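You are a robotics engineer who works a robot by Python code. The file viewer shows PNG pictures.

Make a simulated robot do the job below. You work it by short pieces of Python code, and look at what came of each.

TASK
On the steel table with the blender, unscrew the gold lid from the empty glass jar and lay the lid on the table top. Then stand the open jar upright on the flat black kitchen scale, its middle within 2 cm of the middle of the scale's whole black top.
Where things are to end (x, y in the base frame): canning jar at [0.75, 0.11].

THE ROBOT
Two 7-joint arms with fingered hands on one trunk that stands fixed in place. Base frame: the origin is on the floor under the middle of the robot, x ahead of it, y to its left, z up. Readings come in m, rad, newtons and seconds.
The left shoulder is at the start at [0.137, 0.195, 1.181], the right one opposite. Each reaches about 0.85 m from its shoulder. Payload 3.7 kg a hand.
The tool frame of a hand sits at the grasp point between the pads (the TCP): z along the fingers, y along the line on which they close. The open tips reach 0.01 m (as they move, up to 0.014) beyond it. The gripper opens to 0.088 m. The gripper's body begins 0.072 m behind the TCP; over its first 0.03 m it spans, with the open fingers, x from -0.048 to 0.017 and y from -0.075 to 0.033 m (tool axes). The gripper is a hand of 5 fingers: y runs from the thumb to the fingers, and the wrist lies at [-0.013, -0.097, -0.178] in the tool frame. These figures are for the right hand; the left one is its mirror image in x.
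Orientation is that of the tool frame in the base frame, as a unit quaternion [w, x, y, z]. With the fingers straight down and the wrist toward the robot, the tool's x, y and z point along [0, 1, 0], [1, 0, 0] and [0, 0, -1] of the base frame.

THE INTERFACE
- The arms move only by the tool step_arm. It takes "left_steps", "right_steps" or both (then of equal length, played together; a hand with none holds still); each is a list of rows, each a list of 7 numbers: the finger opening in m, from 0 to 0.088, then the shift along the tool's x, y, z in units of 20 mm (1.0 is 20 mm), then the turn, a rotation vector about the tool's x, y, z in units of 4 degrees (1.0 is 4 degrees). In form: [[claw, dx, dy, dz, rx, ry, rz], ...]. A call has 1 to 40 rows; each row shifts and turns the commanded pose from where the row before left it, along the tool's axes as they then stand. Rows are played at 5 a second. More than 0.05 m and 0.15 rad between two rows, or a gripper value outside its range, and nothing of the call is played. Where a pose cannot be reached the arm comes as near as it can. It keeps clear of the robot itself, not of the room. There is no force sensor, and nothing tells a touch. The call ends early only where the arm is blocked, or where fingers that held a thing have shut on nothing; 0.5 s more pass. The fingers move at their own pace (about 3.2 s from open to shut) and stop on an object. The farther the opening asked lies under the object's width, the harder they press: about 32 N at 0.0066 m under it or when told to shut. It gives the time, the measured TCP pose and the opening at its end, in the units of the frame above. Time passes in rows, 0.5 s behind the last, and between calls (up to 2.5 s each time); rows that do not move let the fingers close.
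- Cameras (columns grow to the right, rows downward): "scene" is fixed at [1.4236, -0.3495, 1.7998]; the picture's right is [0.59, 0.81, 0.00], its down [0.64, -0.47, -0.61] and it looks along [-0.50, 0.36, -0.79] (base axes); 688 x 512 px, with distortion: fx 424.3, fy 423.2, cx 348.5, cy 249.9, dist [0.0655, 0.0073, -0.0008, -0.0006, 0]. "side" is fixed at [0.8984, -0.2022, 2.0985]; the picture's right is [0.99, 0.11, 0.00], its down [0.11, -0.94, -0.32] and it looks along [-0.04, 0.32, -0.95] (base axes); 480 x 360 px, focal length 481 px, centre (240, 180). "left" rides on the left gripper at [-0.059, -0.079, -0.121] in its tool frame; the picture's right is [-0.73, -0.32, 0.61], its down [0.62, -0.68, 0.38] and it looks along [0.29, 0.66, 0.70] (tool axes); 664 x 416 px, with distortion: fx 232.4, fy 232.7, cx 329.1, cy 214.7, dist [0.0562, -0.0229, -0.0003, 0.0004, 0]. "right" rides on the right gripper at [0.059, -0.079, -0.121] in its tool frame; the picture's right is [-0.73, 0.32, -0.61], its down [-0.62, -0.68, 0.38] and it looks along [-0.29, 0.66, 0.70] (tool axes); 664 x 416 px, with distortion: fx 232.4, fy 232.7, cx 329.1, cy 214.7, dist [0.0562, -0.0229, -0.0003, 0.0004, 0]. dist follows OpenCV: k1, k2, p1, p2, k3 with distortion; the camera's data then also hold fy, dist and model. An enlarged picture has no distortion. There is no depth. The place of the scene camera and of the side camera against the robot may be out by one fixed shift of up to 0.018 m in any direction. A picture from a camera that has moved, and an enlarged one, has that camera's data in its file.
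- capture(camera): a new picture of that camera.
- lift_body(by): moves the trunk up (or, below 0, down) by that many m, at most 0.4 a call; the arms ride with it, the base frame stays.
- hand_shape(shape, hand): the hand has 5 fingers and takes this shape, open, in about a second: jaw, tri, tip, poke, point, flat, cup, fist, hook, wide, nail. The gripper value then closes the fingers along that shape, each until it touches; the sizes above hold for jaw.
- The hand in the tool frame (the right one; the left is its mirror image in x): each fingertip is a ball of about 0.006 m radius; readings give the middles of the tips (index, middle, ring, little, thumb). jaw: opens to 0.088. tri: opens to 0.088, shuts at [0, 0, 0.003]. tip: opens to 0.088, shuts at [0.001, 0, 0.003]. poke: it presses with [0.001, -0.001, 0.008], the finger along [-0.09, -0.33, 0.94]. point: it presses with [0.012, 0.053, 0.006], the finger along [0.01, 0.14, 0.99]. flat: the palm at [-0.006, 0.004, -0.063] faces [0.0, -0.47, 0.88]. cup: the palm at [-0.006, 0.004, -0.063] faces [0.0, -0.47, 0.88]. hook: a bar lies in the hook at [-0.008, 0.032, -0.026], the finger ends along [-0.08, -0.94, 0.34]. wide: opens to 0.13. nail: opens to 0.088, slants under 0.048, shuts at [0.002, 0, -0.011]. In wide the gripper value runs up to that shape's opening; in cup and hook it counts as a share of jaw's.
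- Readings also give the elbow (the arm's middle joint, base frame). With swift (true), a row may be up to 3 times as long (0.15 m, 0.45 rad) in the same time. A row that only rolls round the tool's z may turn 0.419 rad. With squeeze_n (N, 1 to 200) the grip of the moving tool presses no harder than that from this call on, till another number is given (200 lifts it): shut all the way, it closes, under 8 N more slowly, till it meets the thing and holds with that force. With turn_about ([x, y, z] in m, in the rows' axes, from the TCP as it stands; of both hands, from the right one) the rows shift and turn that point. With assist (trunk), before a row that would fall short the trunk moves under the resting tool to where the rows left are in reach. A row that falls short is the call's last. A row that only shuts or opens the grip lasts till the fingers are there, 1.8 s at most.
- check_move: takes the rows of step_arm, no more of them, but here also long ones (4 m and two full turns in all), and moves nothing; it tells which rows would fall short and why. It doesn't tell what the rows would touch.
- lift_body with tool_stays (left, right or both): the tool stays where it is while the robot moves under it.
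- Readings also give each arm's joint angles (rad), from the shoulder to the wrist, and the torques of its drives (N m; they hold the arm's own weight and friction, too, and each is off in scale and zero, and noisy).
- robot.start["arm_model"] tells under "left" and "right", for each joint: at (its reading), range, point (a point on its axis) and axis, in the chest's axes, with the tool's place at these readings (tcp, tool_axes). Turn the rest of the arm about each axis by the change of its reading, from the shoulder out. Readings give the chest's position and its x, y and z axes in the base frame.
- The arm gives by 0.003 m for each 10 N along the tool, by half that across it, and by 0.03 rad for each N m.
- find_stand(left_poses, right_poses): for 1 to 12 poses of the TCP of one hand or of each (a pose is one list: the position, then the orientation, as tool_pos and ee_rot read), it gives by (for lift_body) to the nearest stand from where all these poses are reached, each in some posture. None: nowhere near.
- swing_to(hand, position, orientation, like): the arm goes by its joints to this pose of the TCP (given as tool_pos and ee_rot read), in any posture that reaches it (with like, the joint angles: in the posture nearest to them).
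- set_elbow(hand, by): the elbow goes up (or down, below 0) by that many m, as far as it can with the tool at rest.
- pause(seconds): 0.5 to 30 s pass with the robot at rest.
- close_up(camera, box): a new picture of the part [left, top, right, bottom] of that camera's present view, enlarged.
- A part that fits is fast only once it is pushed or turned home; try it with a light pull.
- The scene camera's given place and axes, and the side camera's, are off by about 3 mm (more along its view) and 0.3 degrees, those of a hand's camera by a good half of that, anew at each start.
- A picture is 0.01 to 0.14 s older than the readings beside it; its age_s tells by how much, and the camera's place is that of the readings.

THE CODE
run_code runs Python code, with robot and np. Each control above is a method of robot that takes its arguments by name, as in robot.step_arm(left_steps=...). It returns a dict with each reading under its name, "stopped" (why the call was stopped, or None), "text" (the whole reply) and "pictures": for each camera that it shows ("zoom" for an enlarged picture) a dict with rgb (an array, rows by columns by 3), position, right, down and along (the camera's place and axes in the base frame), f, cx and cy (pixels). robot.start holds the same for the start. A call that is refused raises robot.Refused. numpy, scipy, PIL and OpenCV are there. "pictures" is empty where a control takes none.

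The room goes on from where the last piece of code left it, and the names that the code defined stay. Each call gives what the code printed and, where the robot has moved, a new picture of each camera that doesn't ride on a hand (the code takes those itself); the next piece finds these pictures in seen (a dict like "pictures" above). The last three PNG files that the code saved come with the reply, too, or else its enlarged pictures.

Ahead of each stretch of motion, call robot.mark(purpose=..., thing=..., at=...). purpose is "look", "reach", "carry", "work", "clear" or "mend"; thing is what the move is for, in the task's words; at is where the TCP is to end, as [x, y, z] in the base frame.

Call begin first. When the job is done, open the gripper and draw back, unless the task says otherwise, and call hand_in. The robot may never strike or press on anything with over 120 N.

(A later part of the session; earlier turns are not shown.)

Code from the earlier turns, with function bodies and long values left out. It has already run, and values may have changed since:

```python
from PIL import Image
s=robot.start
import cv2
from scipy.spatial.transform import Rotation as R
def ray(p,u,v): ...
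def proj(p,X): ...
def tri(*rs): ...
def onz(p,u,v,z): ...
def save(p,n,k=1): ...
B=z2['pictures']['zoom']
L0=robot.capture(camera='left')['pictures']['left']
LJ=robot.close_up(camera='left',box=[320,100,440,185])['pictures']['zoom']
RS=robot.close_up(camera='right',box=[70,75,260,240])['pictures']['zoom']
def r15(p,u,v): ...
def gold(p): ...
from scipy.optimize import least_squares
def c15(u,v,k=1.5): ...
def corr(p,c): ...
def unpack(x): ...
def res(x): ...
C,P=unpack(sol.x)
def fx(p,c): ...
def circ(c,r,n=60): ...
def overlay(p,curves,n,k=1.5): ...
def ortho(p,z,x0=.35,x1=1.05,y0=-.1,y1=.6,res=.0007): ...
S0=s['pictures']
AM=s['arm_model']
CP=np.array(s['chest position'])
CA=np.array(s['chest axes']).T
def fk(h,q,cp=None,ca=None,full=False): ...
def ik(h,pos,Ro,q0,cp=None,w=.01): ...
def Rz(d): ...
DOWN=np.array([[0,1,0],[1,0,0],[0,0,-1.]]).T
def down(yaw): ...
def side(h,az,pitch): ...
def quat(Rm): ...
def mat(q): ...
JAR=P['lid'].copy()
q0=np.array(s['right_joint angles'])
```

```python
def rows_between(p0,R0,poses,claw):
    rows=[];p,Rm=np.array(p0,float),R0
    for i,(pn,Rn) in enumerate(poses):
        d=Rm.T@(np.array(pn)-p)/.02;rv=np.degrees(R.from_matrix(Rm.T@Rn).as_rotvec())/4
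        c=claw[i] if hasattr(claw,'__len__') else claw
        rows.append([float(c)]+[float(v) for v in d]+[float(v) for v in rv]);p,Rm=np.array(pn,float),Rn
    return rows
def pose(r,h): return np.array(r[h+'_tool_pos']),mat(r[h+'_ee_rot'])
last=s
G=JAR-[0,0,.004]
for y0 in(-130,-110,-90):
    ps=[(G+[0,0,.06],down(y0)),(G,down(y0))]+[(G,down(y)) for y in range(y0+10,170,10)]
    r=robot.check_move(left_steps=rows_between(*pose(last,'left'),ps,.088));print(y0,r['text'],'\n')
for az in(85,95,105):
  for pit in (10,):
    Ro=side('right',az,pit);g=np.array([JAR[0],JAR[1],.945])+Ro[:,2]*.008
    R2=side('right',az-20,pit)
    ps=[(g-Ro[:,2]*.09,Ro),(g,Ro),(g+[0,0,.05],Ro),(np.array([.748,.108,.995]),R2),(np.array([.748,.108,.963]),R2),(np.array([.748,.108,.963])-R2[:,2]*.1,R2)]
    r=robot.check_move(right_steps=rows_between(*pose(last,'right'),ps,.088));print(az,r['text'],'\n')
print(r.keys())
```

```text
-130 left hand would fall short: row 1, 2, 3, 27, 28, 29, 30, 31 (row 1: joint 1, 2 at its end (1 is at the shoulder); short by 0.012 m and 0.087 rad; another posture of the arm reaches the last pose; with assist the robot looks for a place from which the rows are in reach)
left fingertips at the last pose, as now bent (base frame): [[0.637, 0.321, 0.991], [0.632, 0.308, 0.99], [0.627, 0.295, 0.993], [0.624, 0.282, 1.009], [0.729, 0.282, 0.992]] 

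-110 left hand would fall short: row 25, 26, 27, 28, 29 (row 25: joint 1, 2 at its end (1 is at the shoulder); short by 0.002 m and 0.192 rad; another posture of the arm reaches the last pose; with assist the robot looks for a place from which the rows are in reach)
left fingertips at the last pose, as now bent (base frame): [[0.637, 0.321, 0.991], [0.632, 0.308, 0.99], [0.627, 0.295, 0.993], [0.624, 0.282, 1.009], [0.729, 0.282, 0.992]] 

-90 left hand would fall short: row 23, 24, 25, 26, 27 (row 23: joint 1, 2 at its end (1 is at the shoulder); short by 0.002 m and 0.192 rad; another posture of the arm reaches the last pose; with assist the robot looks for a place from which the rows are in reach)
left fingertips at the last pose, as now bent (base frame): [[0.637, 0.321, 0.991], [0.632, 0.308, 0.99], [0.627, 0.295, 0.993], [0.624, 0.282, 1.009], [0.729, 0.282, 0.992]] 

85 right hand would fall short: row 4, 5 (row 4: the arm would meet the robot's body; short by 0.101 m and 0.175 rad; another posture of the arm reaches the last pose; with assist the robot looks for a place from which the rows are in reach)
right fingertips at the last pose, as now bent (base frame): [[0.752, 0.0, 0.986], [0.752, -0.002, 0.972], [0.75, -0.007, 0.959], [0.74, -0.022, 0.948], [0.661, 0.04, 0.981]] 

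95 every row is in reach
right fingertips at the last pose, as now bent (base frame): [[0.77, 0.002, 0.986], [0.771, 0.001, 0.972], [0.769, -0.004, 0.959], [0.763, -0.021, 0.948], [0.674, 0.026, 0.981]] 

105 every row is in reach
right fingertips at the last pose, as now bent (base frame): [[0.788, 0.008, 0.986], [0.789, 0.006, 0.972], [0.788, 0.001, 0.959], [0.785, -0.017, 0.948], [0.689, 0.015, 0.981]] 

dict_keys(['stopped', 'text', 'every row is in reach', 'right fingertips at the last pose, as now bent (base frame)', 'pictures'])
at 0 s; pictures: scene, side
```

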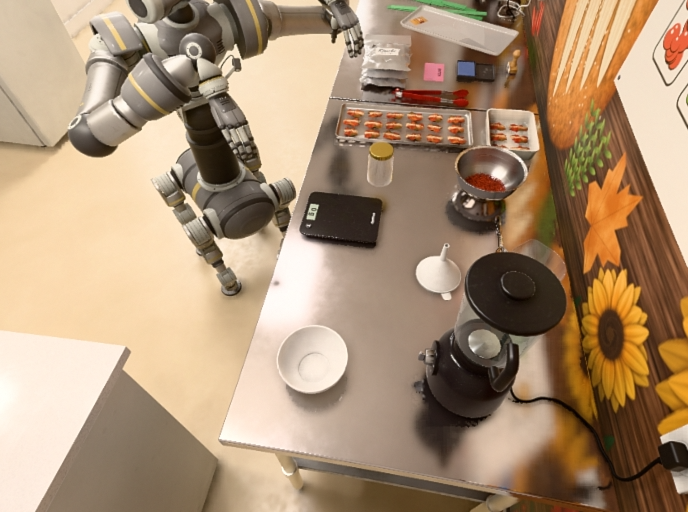

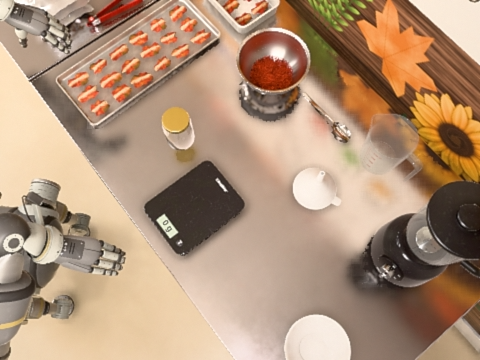

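```python
def ease(n,a=.25):
    t=(np.arange(n)+.5)/n;v=np.clip(np.minimum(t,1-t)/a,.15,1);return np.cumsum(v)/v.sum()
def seg(a,b,n,via=None,e=None):
    (p0,R0),(p1,R1)=a,b;rv=R.from_matrix(R1@R0.T).as_rotvec();out=[]
    cps=[np.array(p0)]+[np.array(v) for v in (via or [])]+[np.array(p1)]
    for t in (ease(n) if e is None else e):
        c=cps
        while len(c)>1:c=[c[i]*(1-t)+c[i+1]*t for i in range(len(c)-1)]
        out.append((c[0],R.from_rotvec(rv*t).as_matrix()@R0))
    return out
RG=side('right',97,12)
gR=np.array([JAR[0],JAR[1],.946])+RG[:,2]*.008
preR=gR-RG[:,2]*.085+[0,0,.015]
preL=G+[0,0,.06]
print(np.degrees(R.from_matrix(RG@pose(last,'right')[1].T).magnitude()))
n=21
pr=seg(pose(last,'right'),(preR,RG),n,via=[preR-RG[:,2]*.12+[0,0,.04]])
pl=seg(pose(last,'left'),(preL,down(-100)),n,via=[preL+[-.05,.01,.08]])
rr=rows_between(*pose(last,'right'),pr,.088);rl=rows_between(*pose(last,'left'),pl,.088)
for x in(rr,rl):x=np.array(x);print(np.linalg.norm(x[:,1:4],axis=1).max()*.02,np.radians(np.linalg.norm(x[:,4:],axis=1).max()*4))
pr2=pr+[(gR,RG)]*12;pl2=pl+[(preL,down(-100))]+[(G,down(y)) for y in range(-100,101,20)]
print(robot.check_move(right_steps=rows_between(*pose(last,'right'),pr2,.088),left_steps=rows_between(*pose(last,'left'),pl2,.088))['text'])
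q=np.array(s['right_joint angles'])
for p,Rm in pr:
    q,e=ik('right',p,Rm,q);ps=fk('right',q,full=True)[2];print(p,q.round(2),round(e,3),ps[3],ps[5])
```

```text
78.33933520491532
0.02666836766224572 0.0861472127096757
0.027117584979053557 0.1099667395495981
every row is in reach
left fingertips at the last pose, as now bent (base frame): [[0.678, 0.349, 0.991], [0.664, 0.347, 0.99], [0.651, 0.345, 0.993], [0.638, 0.34, 1.009], [0.691, 0.25, 0.992]]
right fingertips at the last pose, as now bent (base frame): [[0.728, 0.315, 0.95], [0.73, 0.313, 0.936], [0.73, 0.308, 0.923], [0.731, 0.289, 0.914], [0.63, 0.301, 0.945]]
[ 0.6069 -0.0721  1.1432] [ 1.8   0.55 -1.04  1.94 -2.1   1.85 -1.99] 0.0 [ 0.4351 -0.348   1.1745] [ 0.5104 -0.0869  1.3211]
[ 0.6104 -0.0656  1.1395] [ 1.78  0.54 -1.03  1.93 -2.11  1.83 -1.99] 0.0 [ 0.4364 -0.3452  1.1707] [ 0.5143 -0.0848  1.3171]
[ 0.6161 -0.0547  1.1334] [ 1.76  0.53 -1.03  1.91 -2.12  1.79 -1.97] 0.0 [ 0.4383 -0.3408  1.1642] [ 0.5205 -0.0815  1.3103]
[ 0.6238 -0.0397  1.125 ] [ 1.73  0.51 -1.03  1.88 -2.14  1.73 -1.96] 0.0 [ 0.4405 -0.3346  1.155 ] [ 0.5289 -0.077   1.3004]
[ 0.6331 -0.0208  1.1143] [ 1.69  0.48 -1.02  1.85 -2.16  1.66 -1.94] 0.0 [ 0.4427 -0.3268  1.1429] [ 0.5392 -0.0714  1.287 ]
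[0.643  0.0008 1.1022] [ 1.65  0.45 -1.01  1.81 -2.18  1.58 -1.92] 0.0 [ 0.4443 -0.3179  1.1284] [ 0.5504 -0.0651  1.2704]
[0.6521 0.0218 1.0904] [ 1.6   0.42 -1.    1.78 -2.2   1.49 -1.9 ] 0.0 [ 0.4448 -0.3089  1.1137] [ 0.5608 -0.0588  1.2528]
[0.6602 0.0423 1.0789] [ 1.56  0.39 -1.    1.74 -2.22  1.41 -1.88] 0.0 [ 0.4444 -0.2998  1.0988] [ 0.5703 -0.0525  1.2342]
[0.6674 0.0623 1.0677] [ 1.51  0.36 -0.99  1.7  -2.24  1.32 -1.87] 0.0 [ 0.4431 -0.2904  1.0839] [ 0.5789 -0.046   1.2148]
[0.6738 0.0817 1.0568] [ 1.46  0.33 -0.98  1.66 -2.26  1.23 -1.87] 0.0 [ 0.4408 -0.2808  1.069 ] [ 0.5867 -0.0394  1.1945]
[0.6792 0.1006 1.0462] [ 1.42  0.3  -0.97  1.62 -2.27  1.13 -1.86] 0.0 [ 0.4377 -0.2707  1.0543] [ 0.5937 -0.0324  1.1734]
[0.6837 0.119  1.036 ] [ 1.37  0.27 -0.96  1.58 -2.28  1.04 -1.86] 0.0 [ 0.4337 -0.2601  1.04  ] [ 0.5997 -0.025   1.1517]
[0.6873 0.1368 1.026 ] [ 1.33  0.23 -0.95  1.53 -2.29  0.94 -1.87] 0.0 [ 0.429  -0.249   1.0262] [ 0.6048 -0.0171  1.1294]
[0.69   0.1542 1.0163] [ 1.29  0.2  -0.94  1.48 -2.28  0.84 -1.89] 0.0 [ 0.4237 -0.2373  1.0134] [ 0.609  -0.0086  1.1065]
[0.6917 0.1709 1.0069] [ 1.25  0.16 -0.93  1.43 -2.26  0.74 -1.92] 0.0 [ 0.4181 -0.2252  1.0017] [0.6123 0.0005 1.0833]
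[0.6926 0.1872 0.9978] [ 1.21  0.12 -0.93  1.37 -2.22  0.64 -1.96] 0.0 [ 0.4124 -0.2128  0.9915] [0.6146 0.0104 1.0597]
[0.6926 0.2007 0.9903] [ 1.19  0.09 -0.93  1.32 -2.16  0.54 -2.01] 0.0 [ 0.4078 -0.2021  0.9844] [0.6158 0.0194 1.0393]
[0.6922 0.2109 0.9846] [ 1.17  0.07 -0.93  1.27 -2.1   0.47 -2.07] 0.0 [ 0.4046 -0.1938  0.9801] [0.6163 0.0267 1.0234]
[0.6916 0.2181 0.9806] [ 1.16  0.05 -0.94  1.24 -2.03  0.42 -2.13] 0.0 [ 0.4027 -0.1879  0.9776] [0.6164 0.0322 1.0121]
[0.6912 0.2223 0.9782] [ 1.16  0.04 -0.95  1.22 -1.98  0.39 -2.18] 0.0 [ 0.4016 -0.1843  0.9764] [0.6164 0.0356 1.0052]
[0.6909 0.2245 0.977 ] [ 1.15  0.03 -0.95  1.2  -1.95  0.37 -2.2 ] 0.0 [ 0.401  -0.1823  0.9758] [0.6163 0.0374 1.0017]
at 0 s; pictures: scene, side
```

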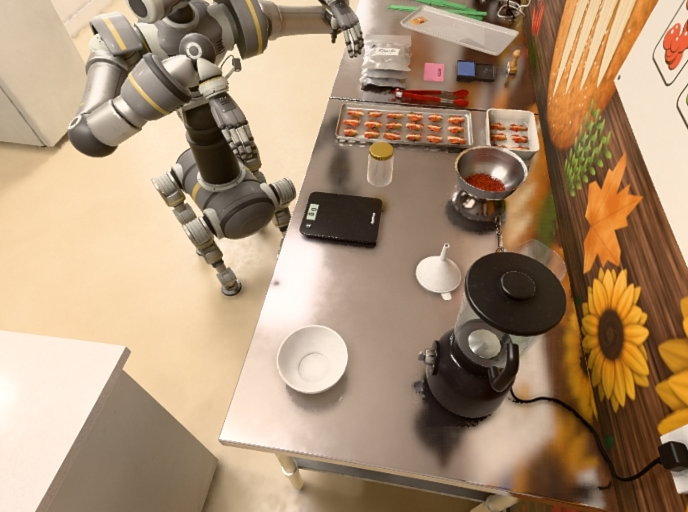

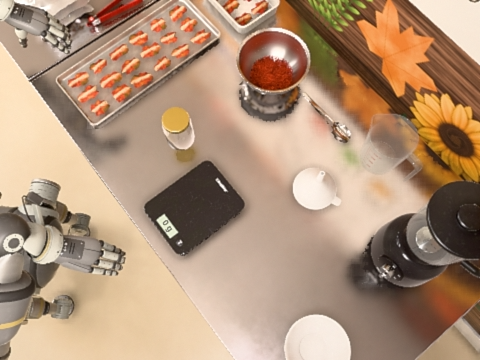

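```python
def show(r):
    print('stopped:',r['stopped'],'t',r.get('clock'))
    for h in('left','right'):
        p,Rm=pose(r,h);print(h,p,'err',(p-cmd[h][0]).round(4),np.degrees(R.from_matrix(Rm@cmd[h][1].T).as_rotvec()).round(2),'w',r[h+'_width'],'\n  q',r[h+'_joint angles'],'\n  tq',r[h+'_joint torques'],'elb',r[h+'_elbow'],'\n  tips',r[h+'_fingertips'])
    print('chest',r['chest position'])
cmd={h:pose(last,h) for h in('left','right')}
def go(left=None,right=None,cl=None,cr=None,quiet=False,**kw):
    global last
    if left: kw['left_steps']=rows_between(*cmd['left'],left,cl)
    if right: kw['right_steps']=rows_between(*cmd['right'],right,cr)
    last=robot.step_arm(**kw)
    if left: cmd['left']=left[-1]
    if right: cmd['right']=right[-1]
    if not quiet or last['stopped']: show(last)
    return last
robot.mark(purpose='reach',thing='glass jar and its gold lid',at=[float(v) for v in gR])
last=robot.hand_shape(shape='wide',hand='right')
go(left=pl,right=pr,cl=.088,cr=.112)
print(last['text'])
L1=robot.capture(camera='left')['pictures']['left'];R1=robot.capture(camera='right')['pictures']['right']
def jarc(c): c=np.array(c);return [circ(c,.0345),circ(c-[0,0,.013],.035),circ(c-[0,0,.03],.038),circ(c-[0,0,.11],.038)]
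overlay(L1,jarc(JAR),'a.png');overlay(R1,jarc(JAR),'b.png')
```

```text
stopped: None t 5.5
left [0.6822 0.2984 1.0543] err [ 0.0005 -0.0009  0.0009] [-0.12 -0.1   0.13] w 0.0879 
  q [-0.965, 2.454, 1.021, 0.845, 2.625, -1.553, -1.71] 
  tq [16.64, 3.95, 5.6, -2.83, 0.5, 0.07, 0.18] elb [0.4024, 0.3849, 1.2474] 
  tips [[-0.0058, 0.0483, 0.0018], [0.0096, 0.0494, 0.0036], [0.0233, 0.0507, 0.0002], [0.0363, 0.0476, -0.016], [-0.0004, -0.0498, 0.0003]]
right [0.6908 0.2255 0.9799] err [-0.0001  0.001   0.0029] [ 0.05 -0.05  0.15] w 0.111 
  q [1.201, 0.068, -1.033, 1.215, -1.929, 0.323, -2.136] 
  tq [16.7, -3.83, 5.67, 4.61, 0.19, -0.63, -0.06] elb [0.4101, -0.1905, 0.9874] 
  tips [[0.0055, 0.0619, -0.0055], [-0.0085, 0.0626, -0.0039], [-0.0228, 0.0617, -0.0073], [-0.0358, 0.0592, -0.0255], [0.0001, -0.0612, -0.0051]]
chest [0.1187, -0.0007, 1.1867]
clock: 5.5
left_tool_pos: [0.6822, 0.2984, 1.0543]
left_ee_rot: [0.001, 0.996, -0.086, 0.001]
left_width: 0.0879
left_shape: jaw
left_fingertips: [[-0.0058, 0.0483, 0.0018], [0.0096, 0.0494, 0.0036], [0.0233, 0.0507, 0.0002], [0.0363, 0.0476, -0.016], [-0.0004, -0.0498, 0.0003]]
left_joint angles: [-0.965, 2.454, 1.021, 0.845, 2.625, -1.553, -1.71]
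left_joint torques: [16.64, 3.95, 5.6, -2.83, 0.5, 0.07, 0.18]
left_elbow: [0.4024, 0.3849, 1.2474]
right_tool_pos: [0.6908, 0.2255, 0.9799]
right_ee_rot: [-0.472, 0.514, 0.583, 0.417]
right_width: 0.111
right_shape: wide
right_fingertips: [[0.0055, 0.0619, -0.0055], [-0.0085, 0.0626, -0.0039], [-0.0228, 0.0617, -0.0073], [-0.0358, 0.0592, -0.0255], [0.0001, -0.0612, -0.0051]]
right_joint angles: [1.201, 0.068, -1.033, 1.215, -1.929, 0.323, -2.136]
right_joint torques: [16.7, -3.83, 5.67, 4.61, 0.19, -0.63, -0.06]
right_elbow: [0.4101, -0.1905, 0.9874]
left joints allow a turn about the tool's z of: [0.175, -1.571]
right joints allow a turn about the tool's z of: [1.745, 0.0]
trunk travel left (down, up): [-0.202, 0.214]
chest position: [0.1187, -0.0007, 1.1867]
chest axes: [[0.9556, 0.0, -0.2948], [0.0, 1.0, 0.0], [0.2948, 0.0, 0.9556]]
at 6 s; pictures: scene, side, a.png, b.png
```

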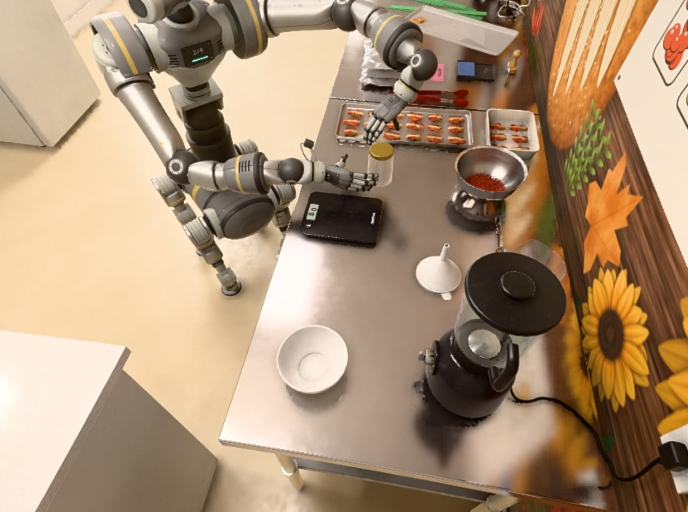

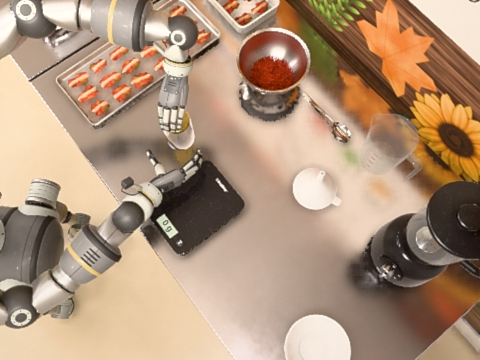

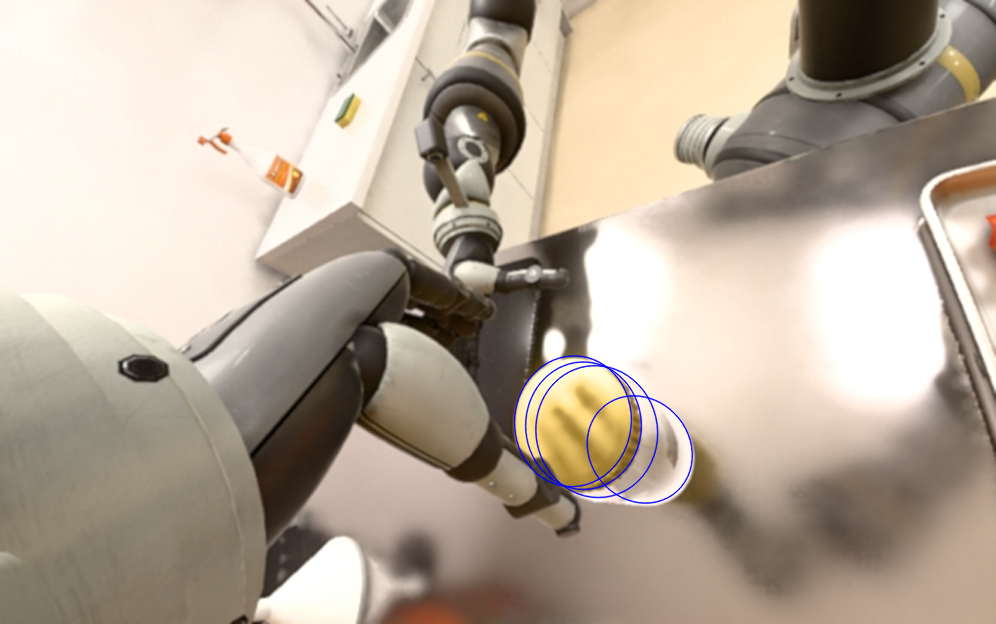

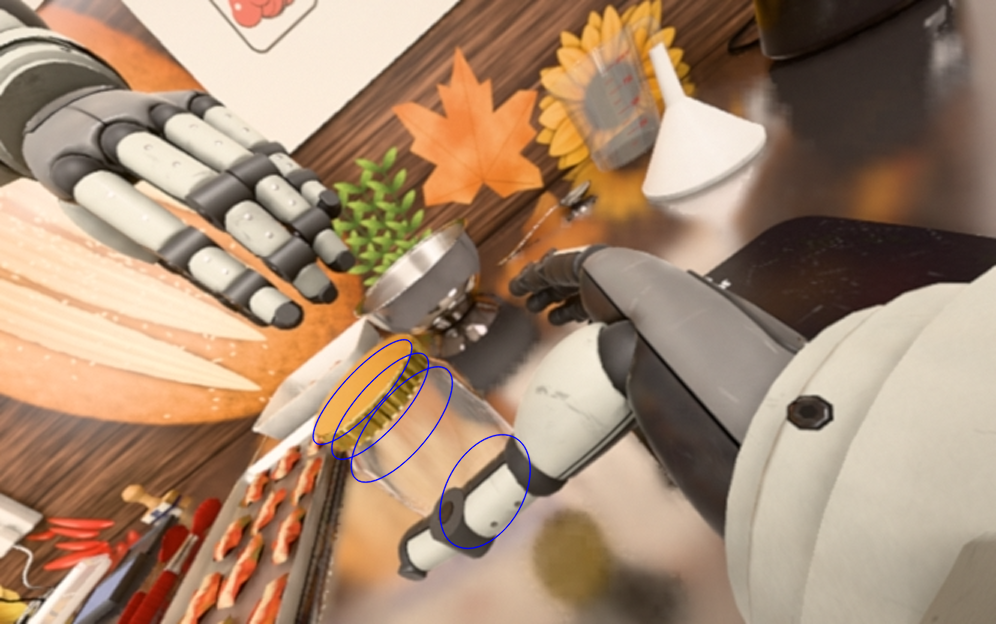

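```python
L2=robot.close_up(camera='left',box=[325,220,485,350])['pictures']['zoom'];R2=robot.close_up(camera='right',box=[190,210,370,370])['pictures']['zoom']
overlay(L2,jarc(JAR),'a.png');overlay(R2,jarc(JAR),'b.png')
```

```text
at 6 s; pictures: a.png, b.png
```

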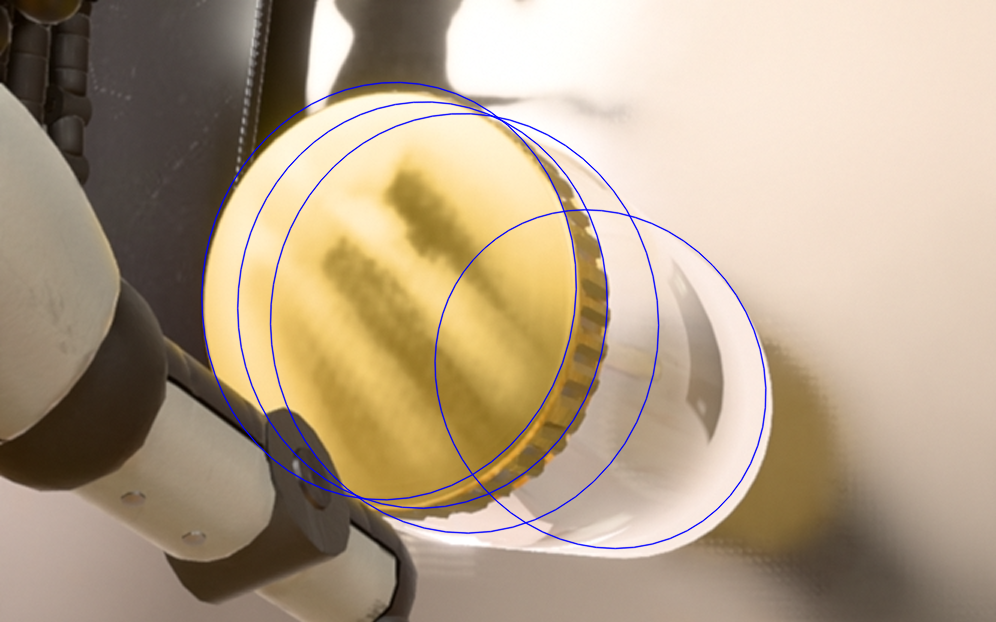

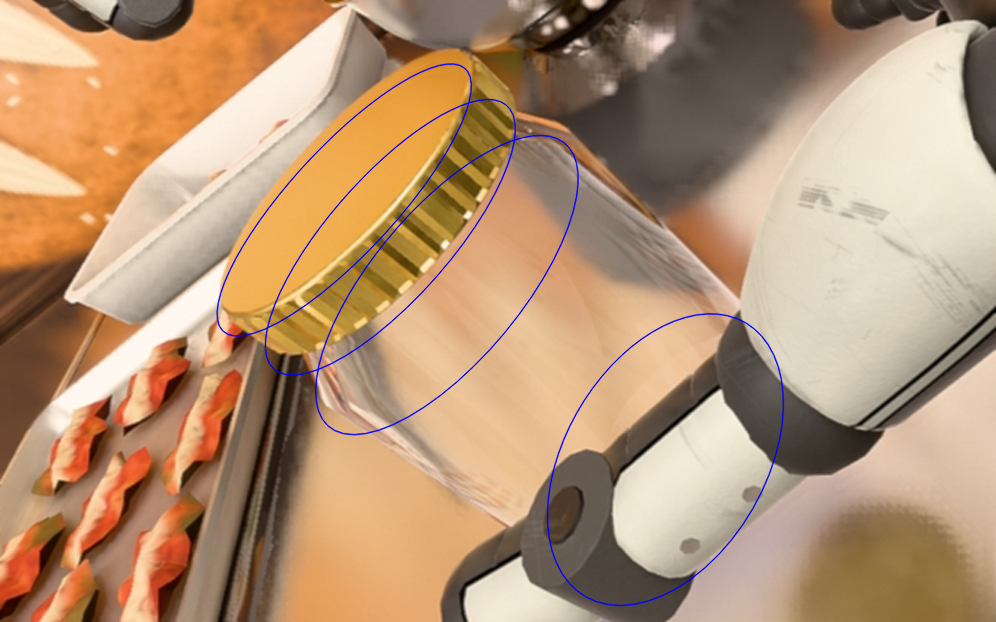

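```python
ul=proj(L2,JAR)[0]+np.array([2,10])/1.5;ur=proj(R2,JAR)[0]+np.array([3,-18])/1.5
print(tri(ray(L2,*ul),ray(R2,*ur)))
print(tri(ray(L2,*ul),ray(R2,*ur),r15(LJ,367,199)))
```

```text
(array([0.6839, 0.3007, 0.9984]), [np.float64(0.0015964783257420311), np.float64(0.0015964783257419414)])
(array([0.6833, 0.2992, 0.9969]), [np.float64(0.0012823780927989842), np.float64(0.0029364175048447443), np.float64(0.0024837590059540787)])
at 6 s; pictures: none, as the robot has not moved
```

```python
JAR=np.array([.6835,.300,.998])
gR=np.array([JAR[0],JAR[1],.944])+RG[:,2]*.007
robot.mark(purpose='reach',thing='glass jar',at=[float(v) for v in gR])
pr=seg(cmd['right'],(gR,RG),8)
go(right=pr+[pr[-1]],cr=[.112]*5+[.106,.1,.094,0.0])
R2=robot.capture(camera='right')['pictures']['right'];L2=robot.close_up(camera='left',box=[290,190,510,370])['pictures']['zoom']
overlay(L2,jarc(JAR),'a.png');overlay(R2,jarc(JAR),'b.png')
Z=robot.close_up(camera='scene',box=[320,110,440,210])['pictures']['zoom'];save(Z,'c.png',1.4)
```

```text
stopped: None t 9.5
left [0.6834 0.2985 1.0533] err [ 0.0017 -0.0008 -0.0001] [-0.12 -0.1   0.24] w 0.0879 
  q [-0.967, 2.454, 1.021, 0.843, 2.625, -1.555, -1.71] 
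  tq [17.05, 3.69, 5.63, -2.81, 0.5, 0.03, 0.16] elb [0.4012, 0.3883, 1.2483] 
  tips [[-0.0058, 0.0483, 0.0018], [0.0096, 0.0494, 0.0036], [0.0233, 0.0507, 0.0002], [0.0363, 0.0476, -0.016], [-0.0004, -0.0498, 0.0003]]
right [0.6807 0.3064 0.9435] err [-0.002  -0.0004  0.001 ] [ 0.1  -0.1   0.22] w 0.0728 
  q [1.325, -0.133, -1.326, 0.892, -1.478, 0.073, -2.41] 
  tq [17.09, -5.93, 4.98, 4.49, 0.08, -0.49, -0.15] elb [0.4198, -0.1187, 1.0175] 
  tips [[0.005, 0.0421, 0.0045], [-0.0094, 0.0386, 0.0032], [-0.0233, 0.0377, 0.0001], [-0.0362, 0.0387, -0.0109], [0.0009, -0.0418, 0.003]]
chest [0.1189, -0.0007, 1.1867]
at 10 s; pictures: scene, side, a.png, b.png, c.png
```

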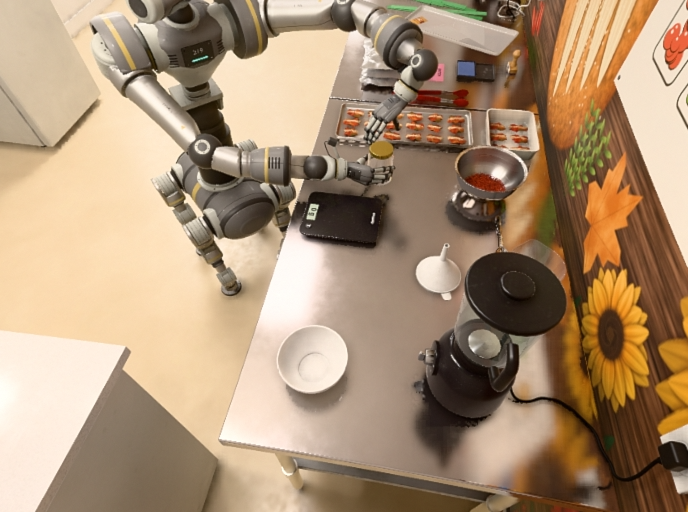

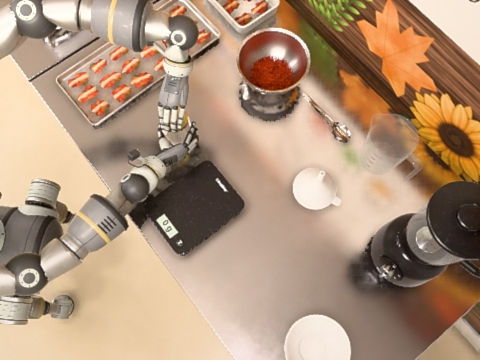

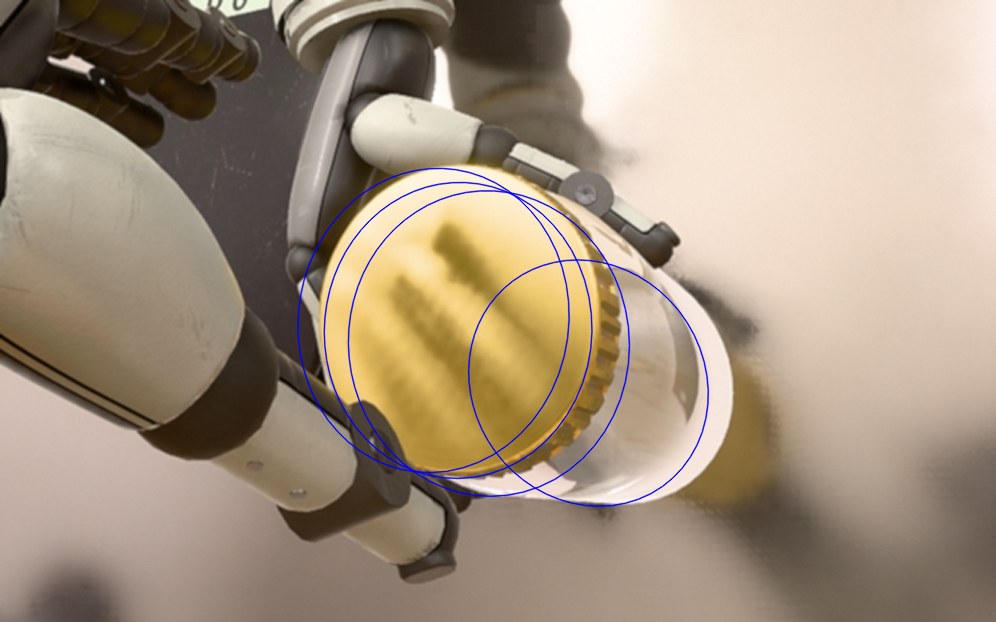

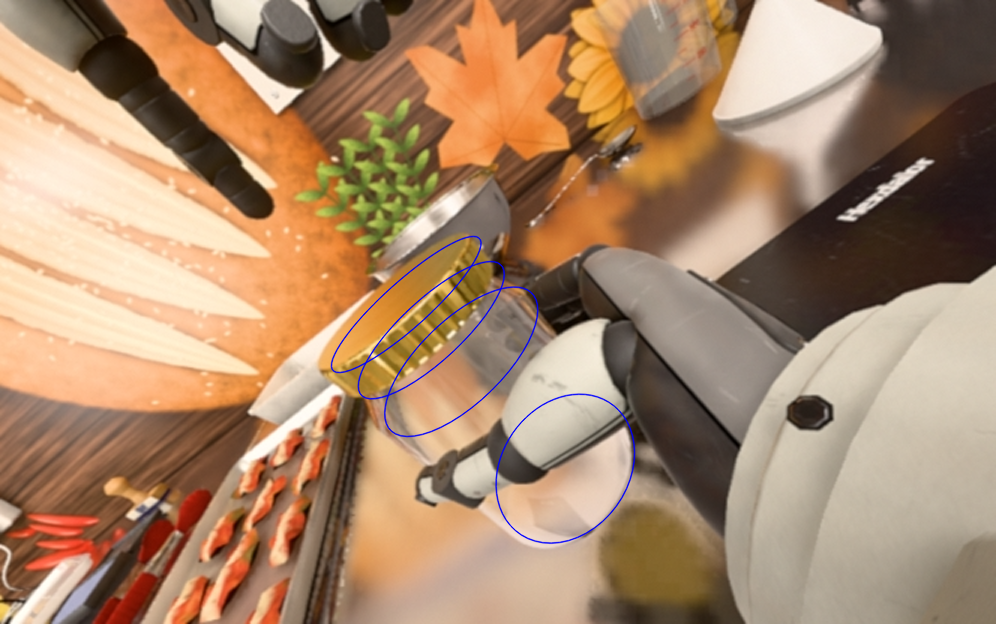

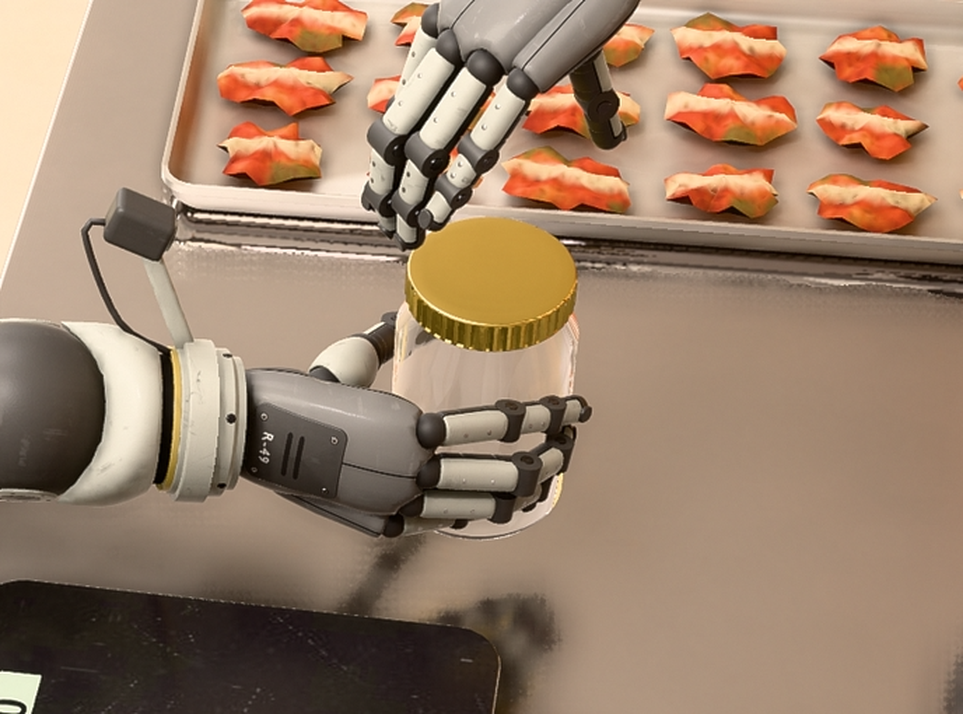

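```python
ul=proj(L2,JAR)[0]+np.array([25,-1])/1.5
print('left',onz(L2,*ul,.998))
print('scene',onz(fx(Z,'scene'),*c15(492,270,1.4),P['lid'][2])-P['lid']+JAR)
R3=robot.close_up(camera='right',box=[190,140,440,380])['pictures']['zoom']
J=onz(L2,*ul,.998)
overlay(R3,jarc(J),'b.png');overlay(L2,jarc(J),'a.png');overlay(fx(Z,'scene'),jarc(J+P['lid']-JAR),'c.png')
```

```text
left [0.6787 0.3041 0.998 ]
scene [0.6787 0.304  0.998 ]
at 10 s; pictures: b.png, a.png, c.png
```

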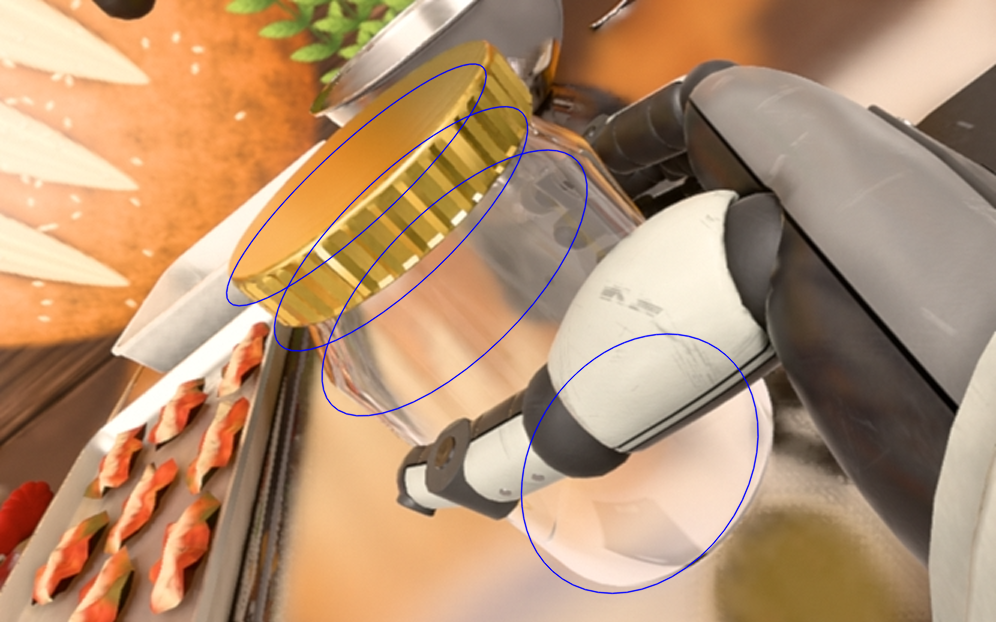

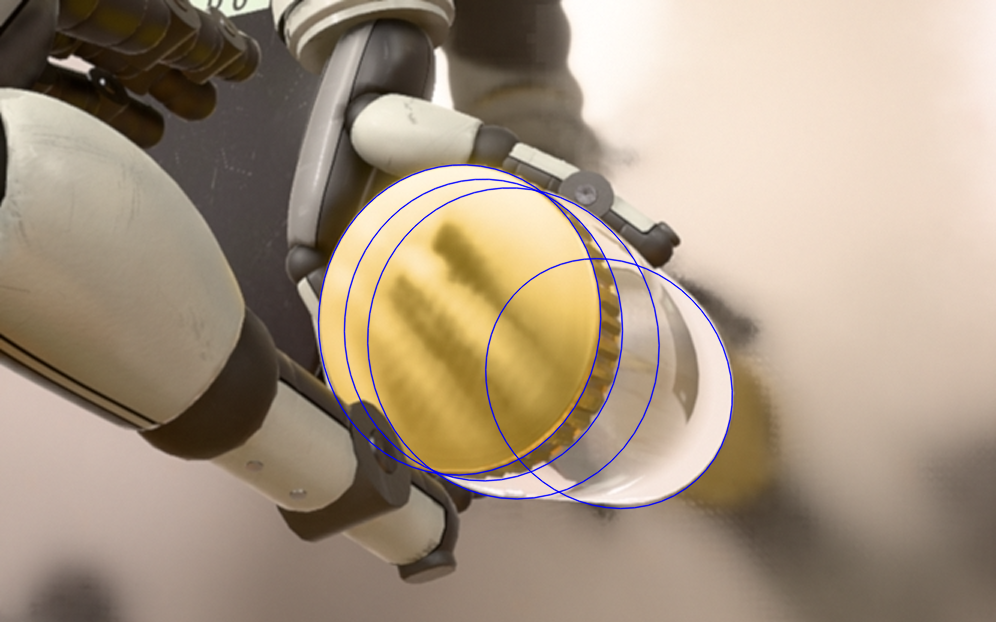

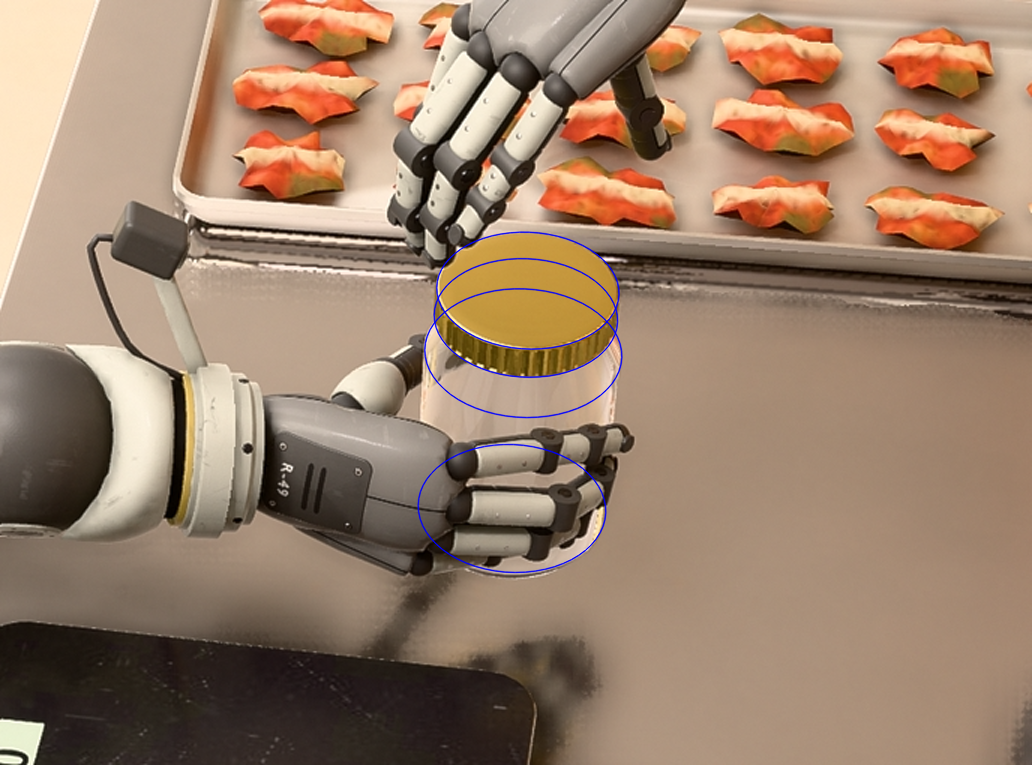

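```python
J=np.array([.679,.304,.998]);G=np.array([J[0],J[1],.9935])
robot.mark(purpose='reach',thing='gold lid',at=[float(v) for v in G])
pl=seg(cmd['left'],(G,down(-100)),6,via=[G+[0,0,.025]])
go(left=pl+[pl[-1]],cl=[.088]*6+[0.0])
def looks(Jc=None):
    global L3,R3,Z
    L3=robot.close_up(camera='left',box=[240,170,460,380])['pictures']['zoom']
    R3=robot.close_up(camera='right',box=[170,110,420,330])['pictures']['zoom']
    Z=robot.close_up(camera='scene',box=[320,110,440,210])['pictures']['zoom']
    cv=jarc(J)[:2] if Jc is None else Jc
    overlay(L3,cv,'a.png',1.3);overlay(R3,cv,'b.png',1.5);save(Z,'c.png',1.2)
looks()
```

```text
stopped: None t 12.8
left [0.679  0.3052 0.9922] err [ 0.      0.0012 -0.0013] [-0.01 -0.11  0.24] w 0.0554 
  q [-1.065, 2.429, 1.021, 0.869, 2.609, -1.464, -1.773] 
  tq [17.64, 3.36, 5.66, -2.16, 0.63, -0.13, 0.2] elb [0.4054, 0.3911, 1.2222] 
  tips [[-0.0043, 0.0412, 0.0032], [0.01, 0.0399, 0.0024], [0.0234, 0.0366, -0.0001], [0.0362, 0.0361, -0.0118], [0.0002, -0.0344, 0.003]]
right [0.6807 0.3063 0.9438] err [-0.002  -0.0005  0.0013] [ 0.05 -0.05  0.15] w 0.0729 
  q [1.328, -0.133, -1.332, 0.892, -1.478, 0.072, -2.403] 
  tq [16.43, -5.46, 5.2, 3.37, -0.05, -0.32, -0.14] elb [0.4206, -0.123, 1.0184] 
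  tips [[0.0036, 0.0425, 0.0046], [-0.0086, 0.0376, 0.0026], [-0.0233, 0.0377, 0.0001], [-0.0362, 0.0387, -0.0109], [-0.0004, -0.0432, 0.0017]]
chest [0.1187, -0.0007, 1.1868]
at 13 s; pictures: scene, side, a.png, b.png, c.png
```

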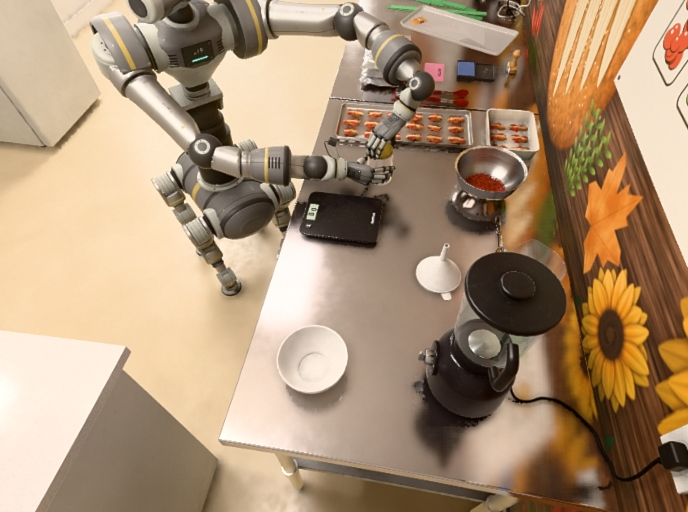

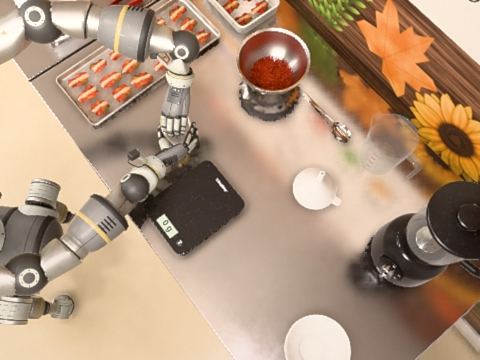

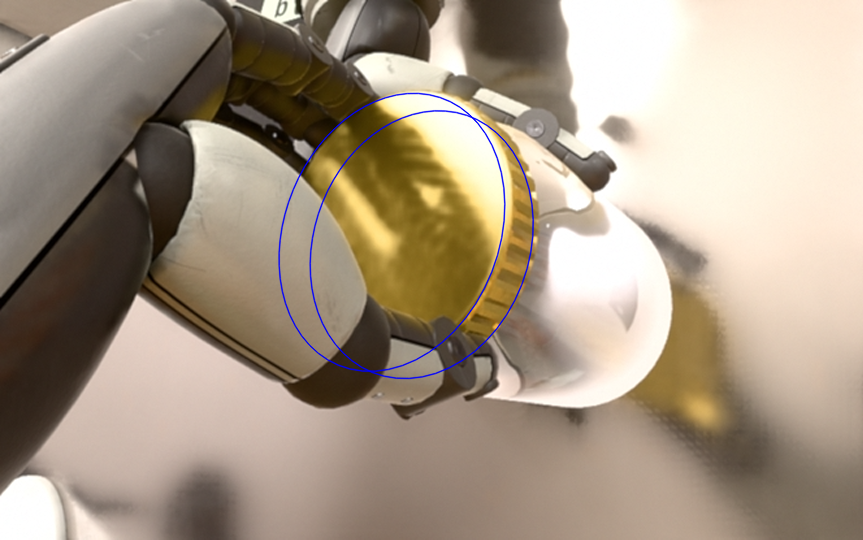

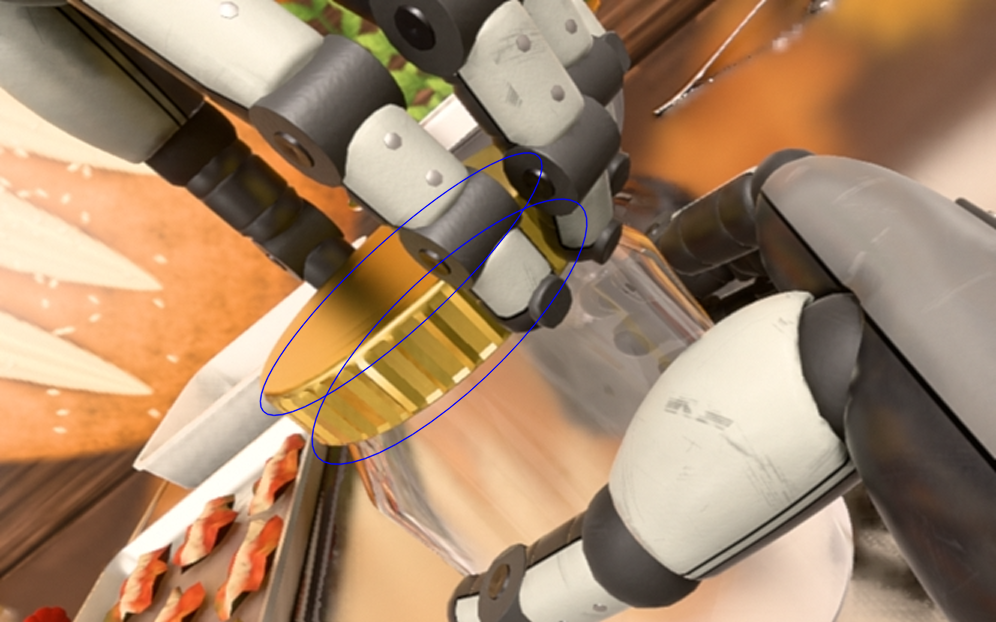

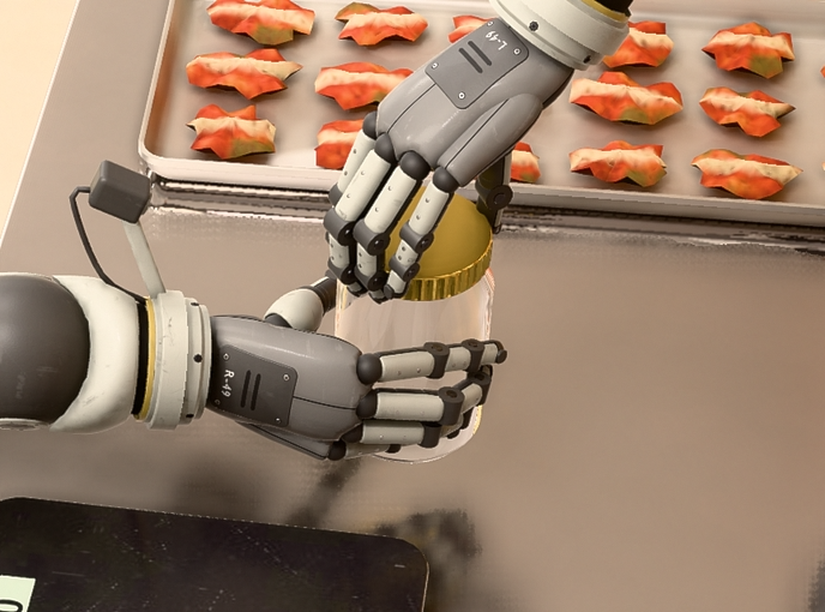

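```python
off=np.array([0,.002,0]);AX=cmd['left'][0]+cmd['left'][1]@off
def tw(y,z): return (np.array([AX[0],AX[1],z])-down(y)@off,down(y))
Lb=robot.close_up(camera='left',box=[340,200,460,340])['pictures']['zoom'];Rb=robot.close_up(camera='right',box=[220,180,440,380])['pictures']['zoom']
robot.mark(purpose='work',thing='gold lid',at=[float(v) for v in G])
go(left=[tw(-100+40*t,.9935+.0004*t) for t in ease(9)],cl=0.0)
La=robot.close_up(camera='left',box=[340,200,460,340])['pictures']['zoom'];Ra=robot.close_up(camera='right',box=[220,180,440,380])['pictures']['zoom']
Image.fromarray(np.vstack([np.hstack([Lb['rgb'],La['rgb']]),np.hstack([Rb['rgb'],Ra['rgb']])])).save('d.png')
```

```text
stopped: None t 15.1
left [0.679  0.3065 0.9931] err [ 0.0013  0.0027 -0.0008] [-0.11 -0.03 -0.09] w 0.0481 
  q [-0.871, 2.222, 0.869, 1.314, 2.498, -0.881, -1.079] 
  tq [14.84, 6.51, 7.89, 0.72, 1.51, -0.71, 0.51] elb [0.3483, 0.4469, 1.2487] 
  tips [[-0.001, 0.0395, 0.0026], [0.0121, 0.0352, 0.0033], [0.0229, 0.0327, 0.0001], [0.0358, 0.0339, -0.0104], [-0.0122, -0.0335, 0.0029]]
right [0.6788 0.3039 0.9439] err [-0.0039 -0.0029  0.0014] [ 0.17 -0.24  0.52] w 0.0714 
  q [1.323, -0.122, -1.326, 0.909, -1.477, 0.077, -2.412] 
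  tq [17.87, -6.48, 5.45, 2.38, 0.07, -0.77, 0.09] elb [0.4175, -0.1227, 1.0181] 
  tips [[0.0043, 0.0383, 0.0053], [-0.0077, 0.0368, 0.0039], [-0.0225, 0.0373, -0.0005], [-0.0362, 0.0387, -0.0109], [-0.0021, -0.0456, 0.0017]]
chest [0.1185, -0.0008, 1.1868]
at 15 s; pictures: scene, side, d.png
```

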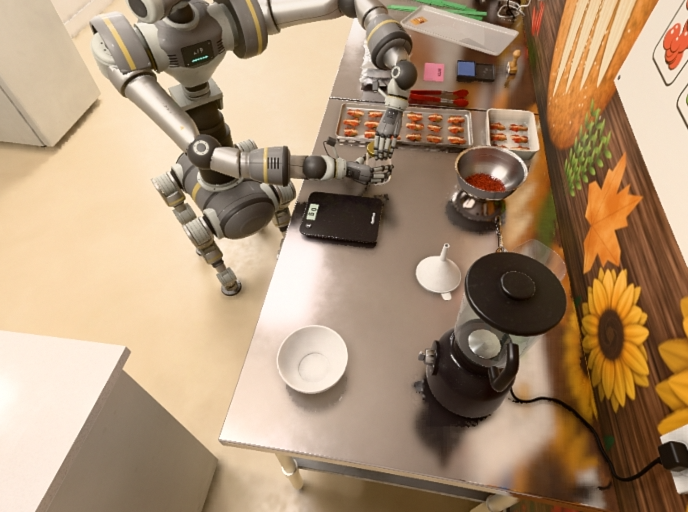

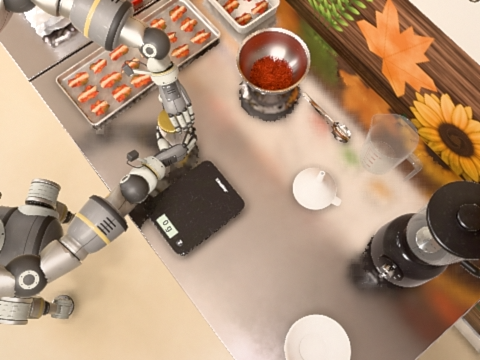

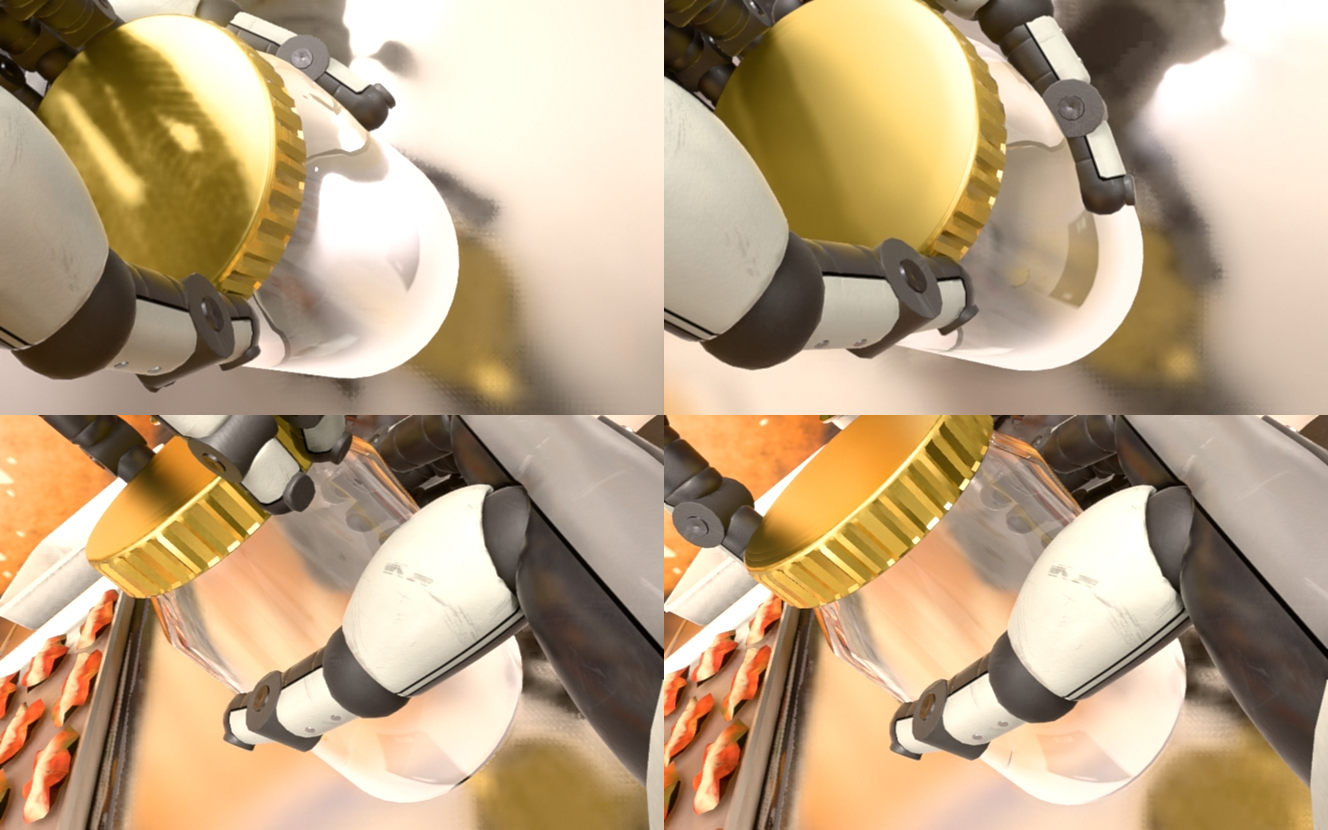

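```python
def wrench(h,q,dt,pt):
    p,r,ps,ax=fk(h,np.array(q),full=True);Jm=np.vstack([np.cross(ax,pt-ps).T,ax.T])
    W=np.diag(1/np.array([.5,.5,.3,.3,.1,.1,.05]))
    Aa=W@Jm.T;w=np.linalg.lstsq(Aa,-W@dt,rcond=None)[0];return w,np.sqrt(np.diag(np.linalg.inv(Aa.T@Aa)))
t0=np.array([17.09,-5.93,4.98,4.49,0.08,-0.49,-0.15])
print(wrench('right',last['right_joint angles'],np.array(last['right_joint torques'])-t0,J-[0,0,.007]))
looks()
```

```text
(array([-4.7417, -8.8018, -1.3276,  1.6449, -0.7197,  2.2059]), array([5.9787, 2.6579, 3.585 , 1.5247, 0.6987, 1.9585]))
at 15 s; pictures: a.png, b.png, c.png
```

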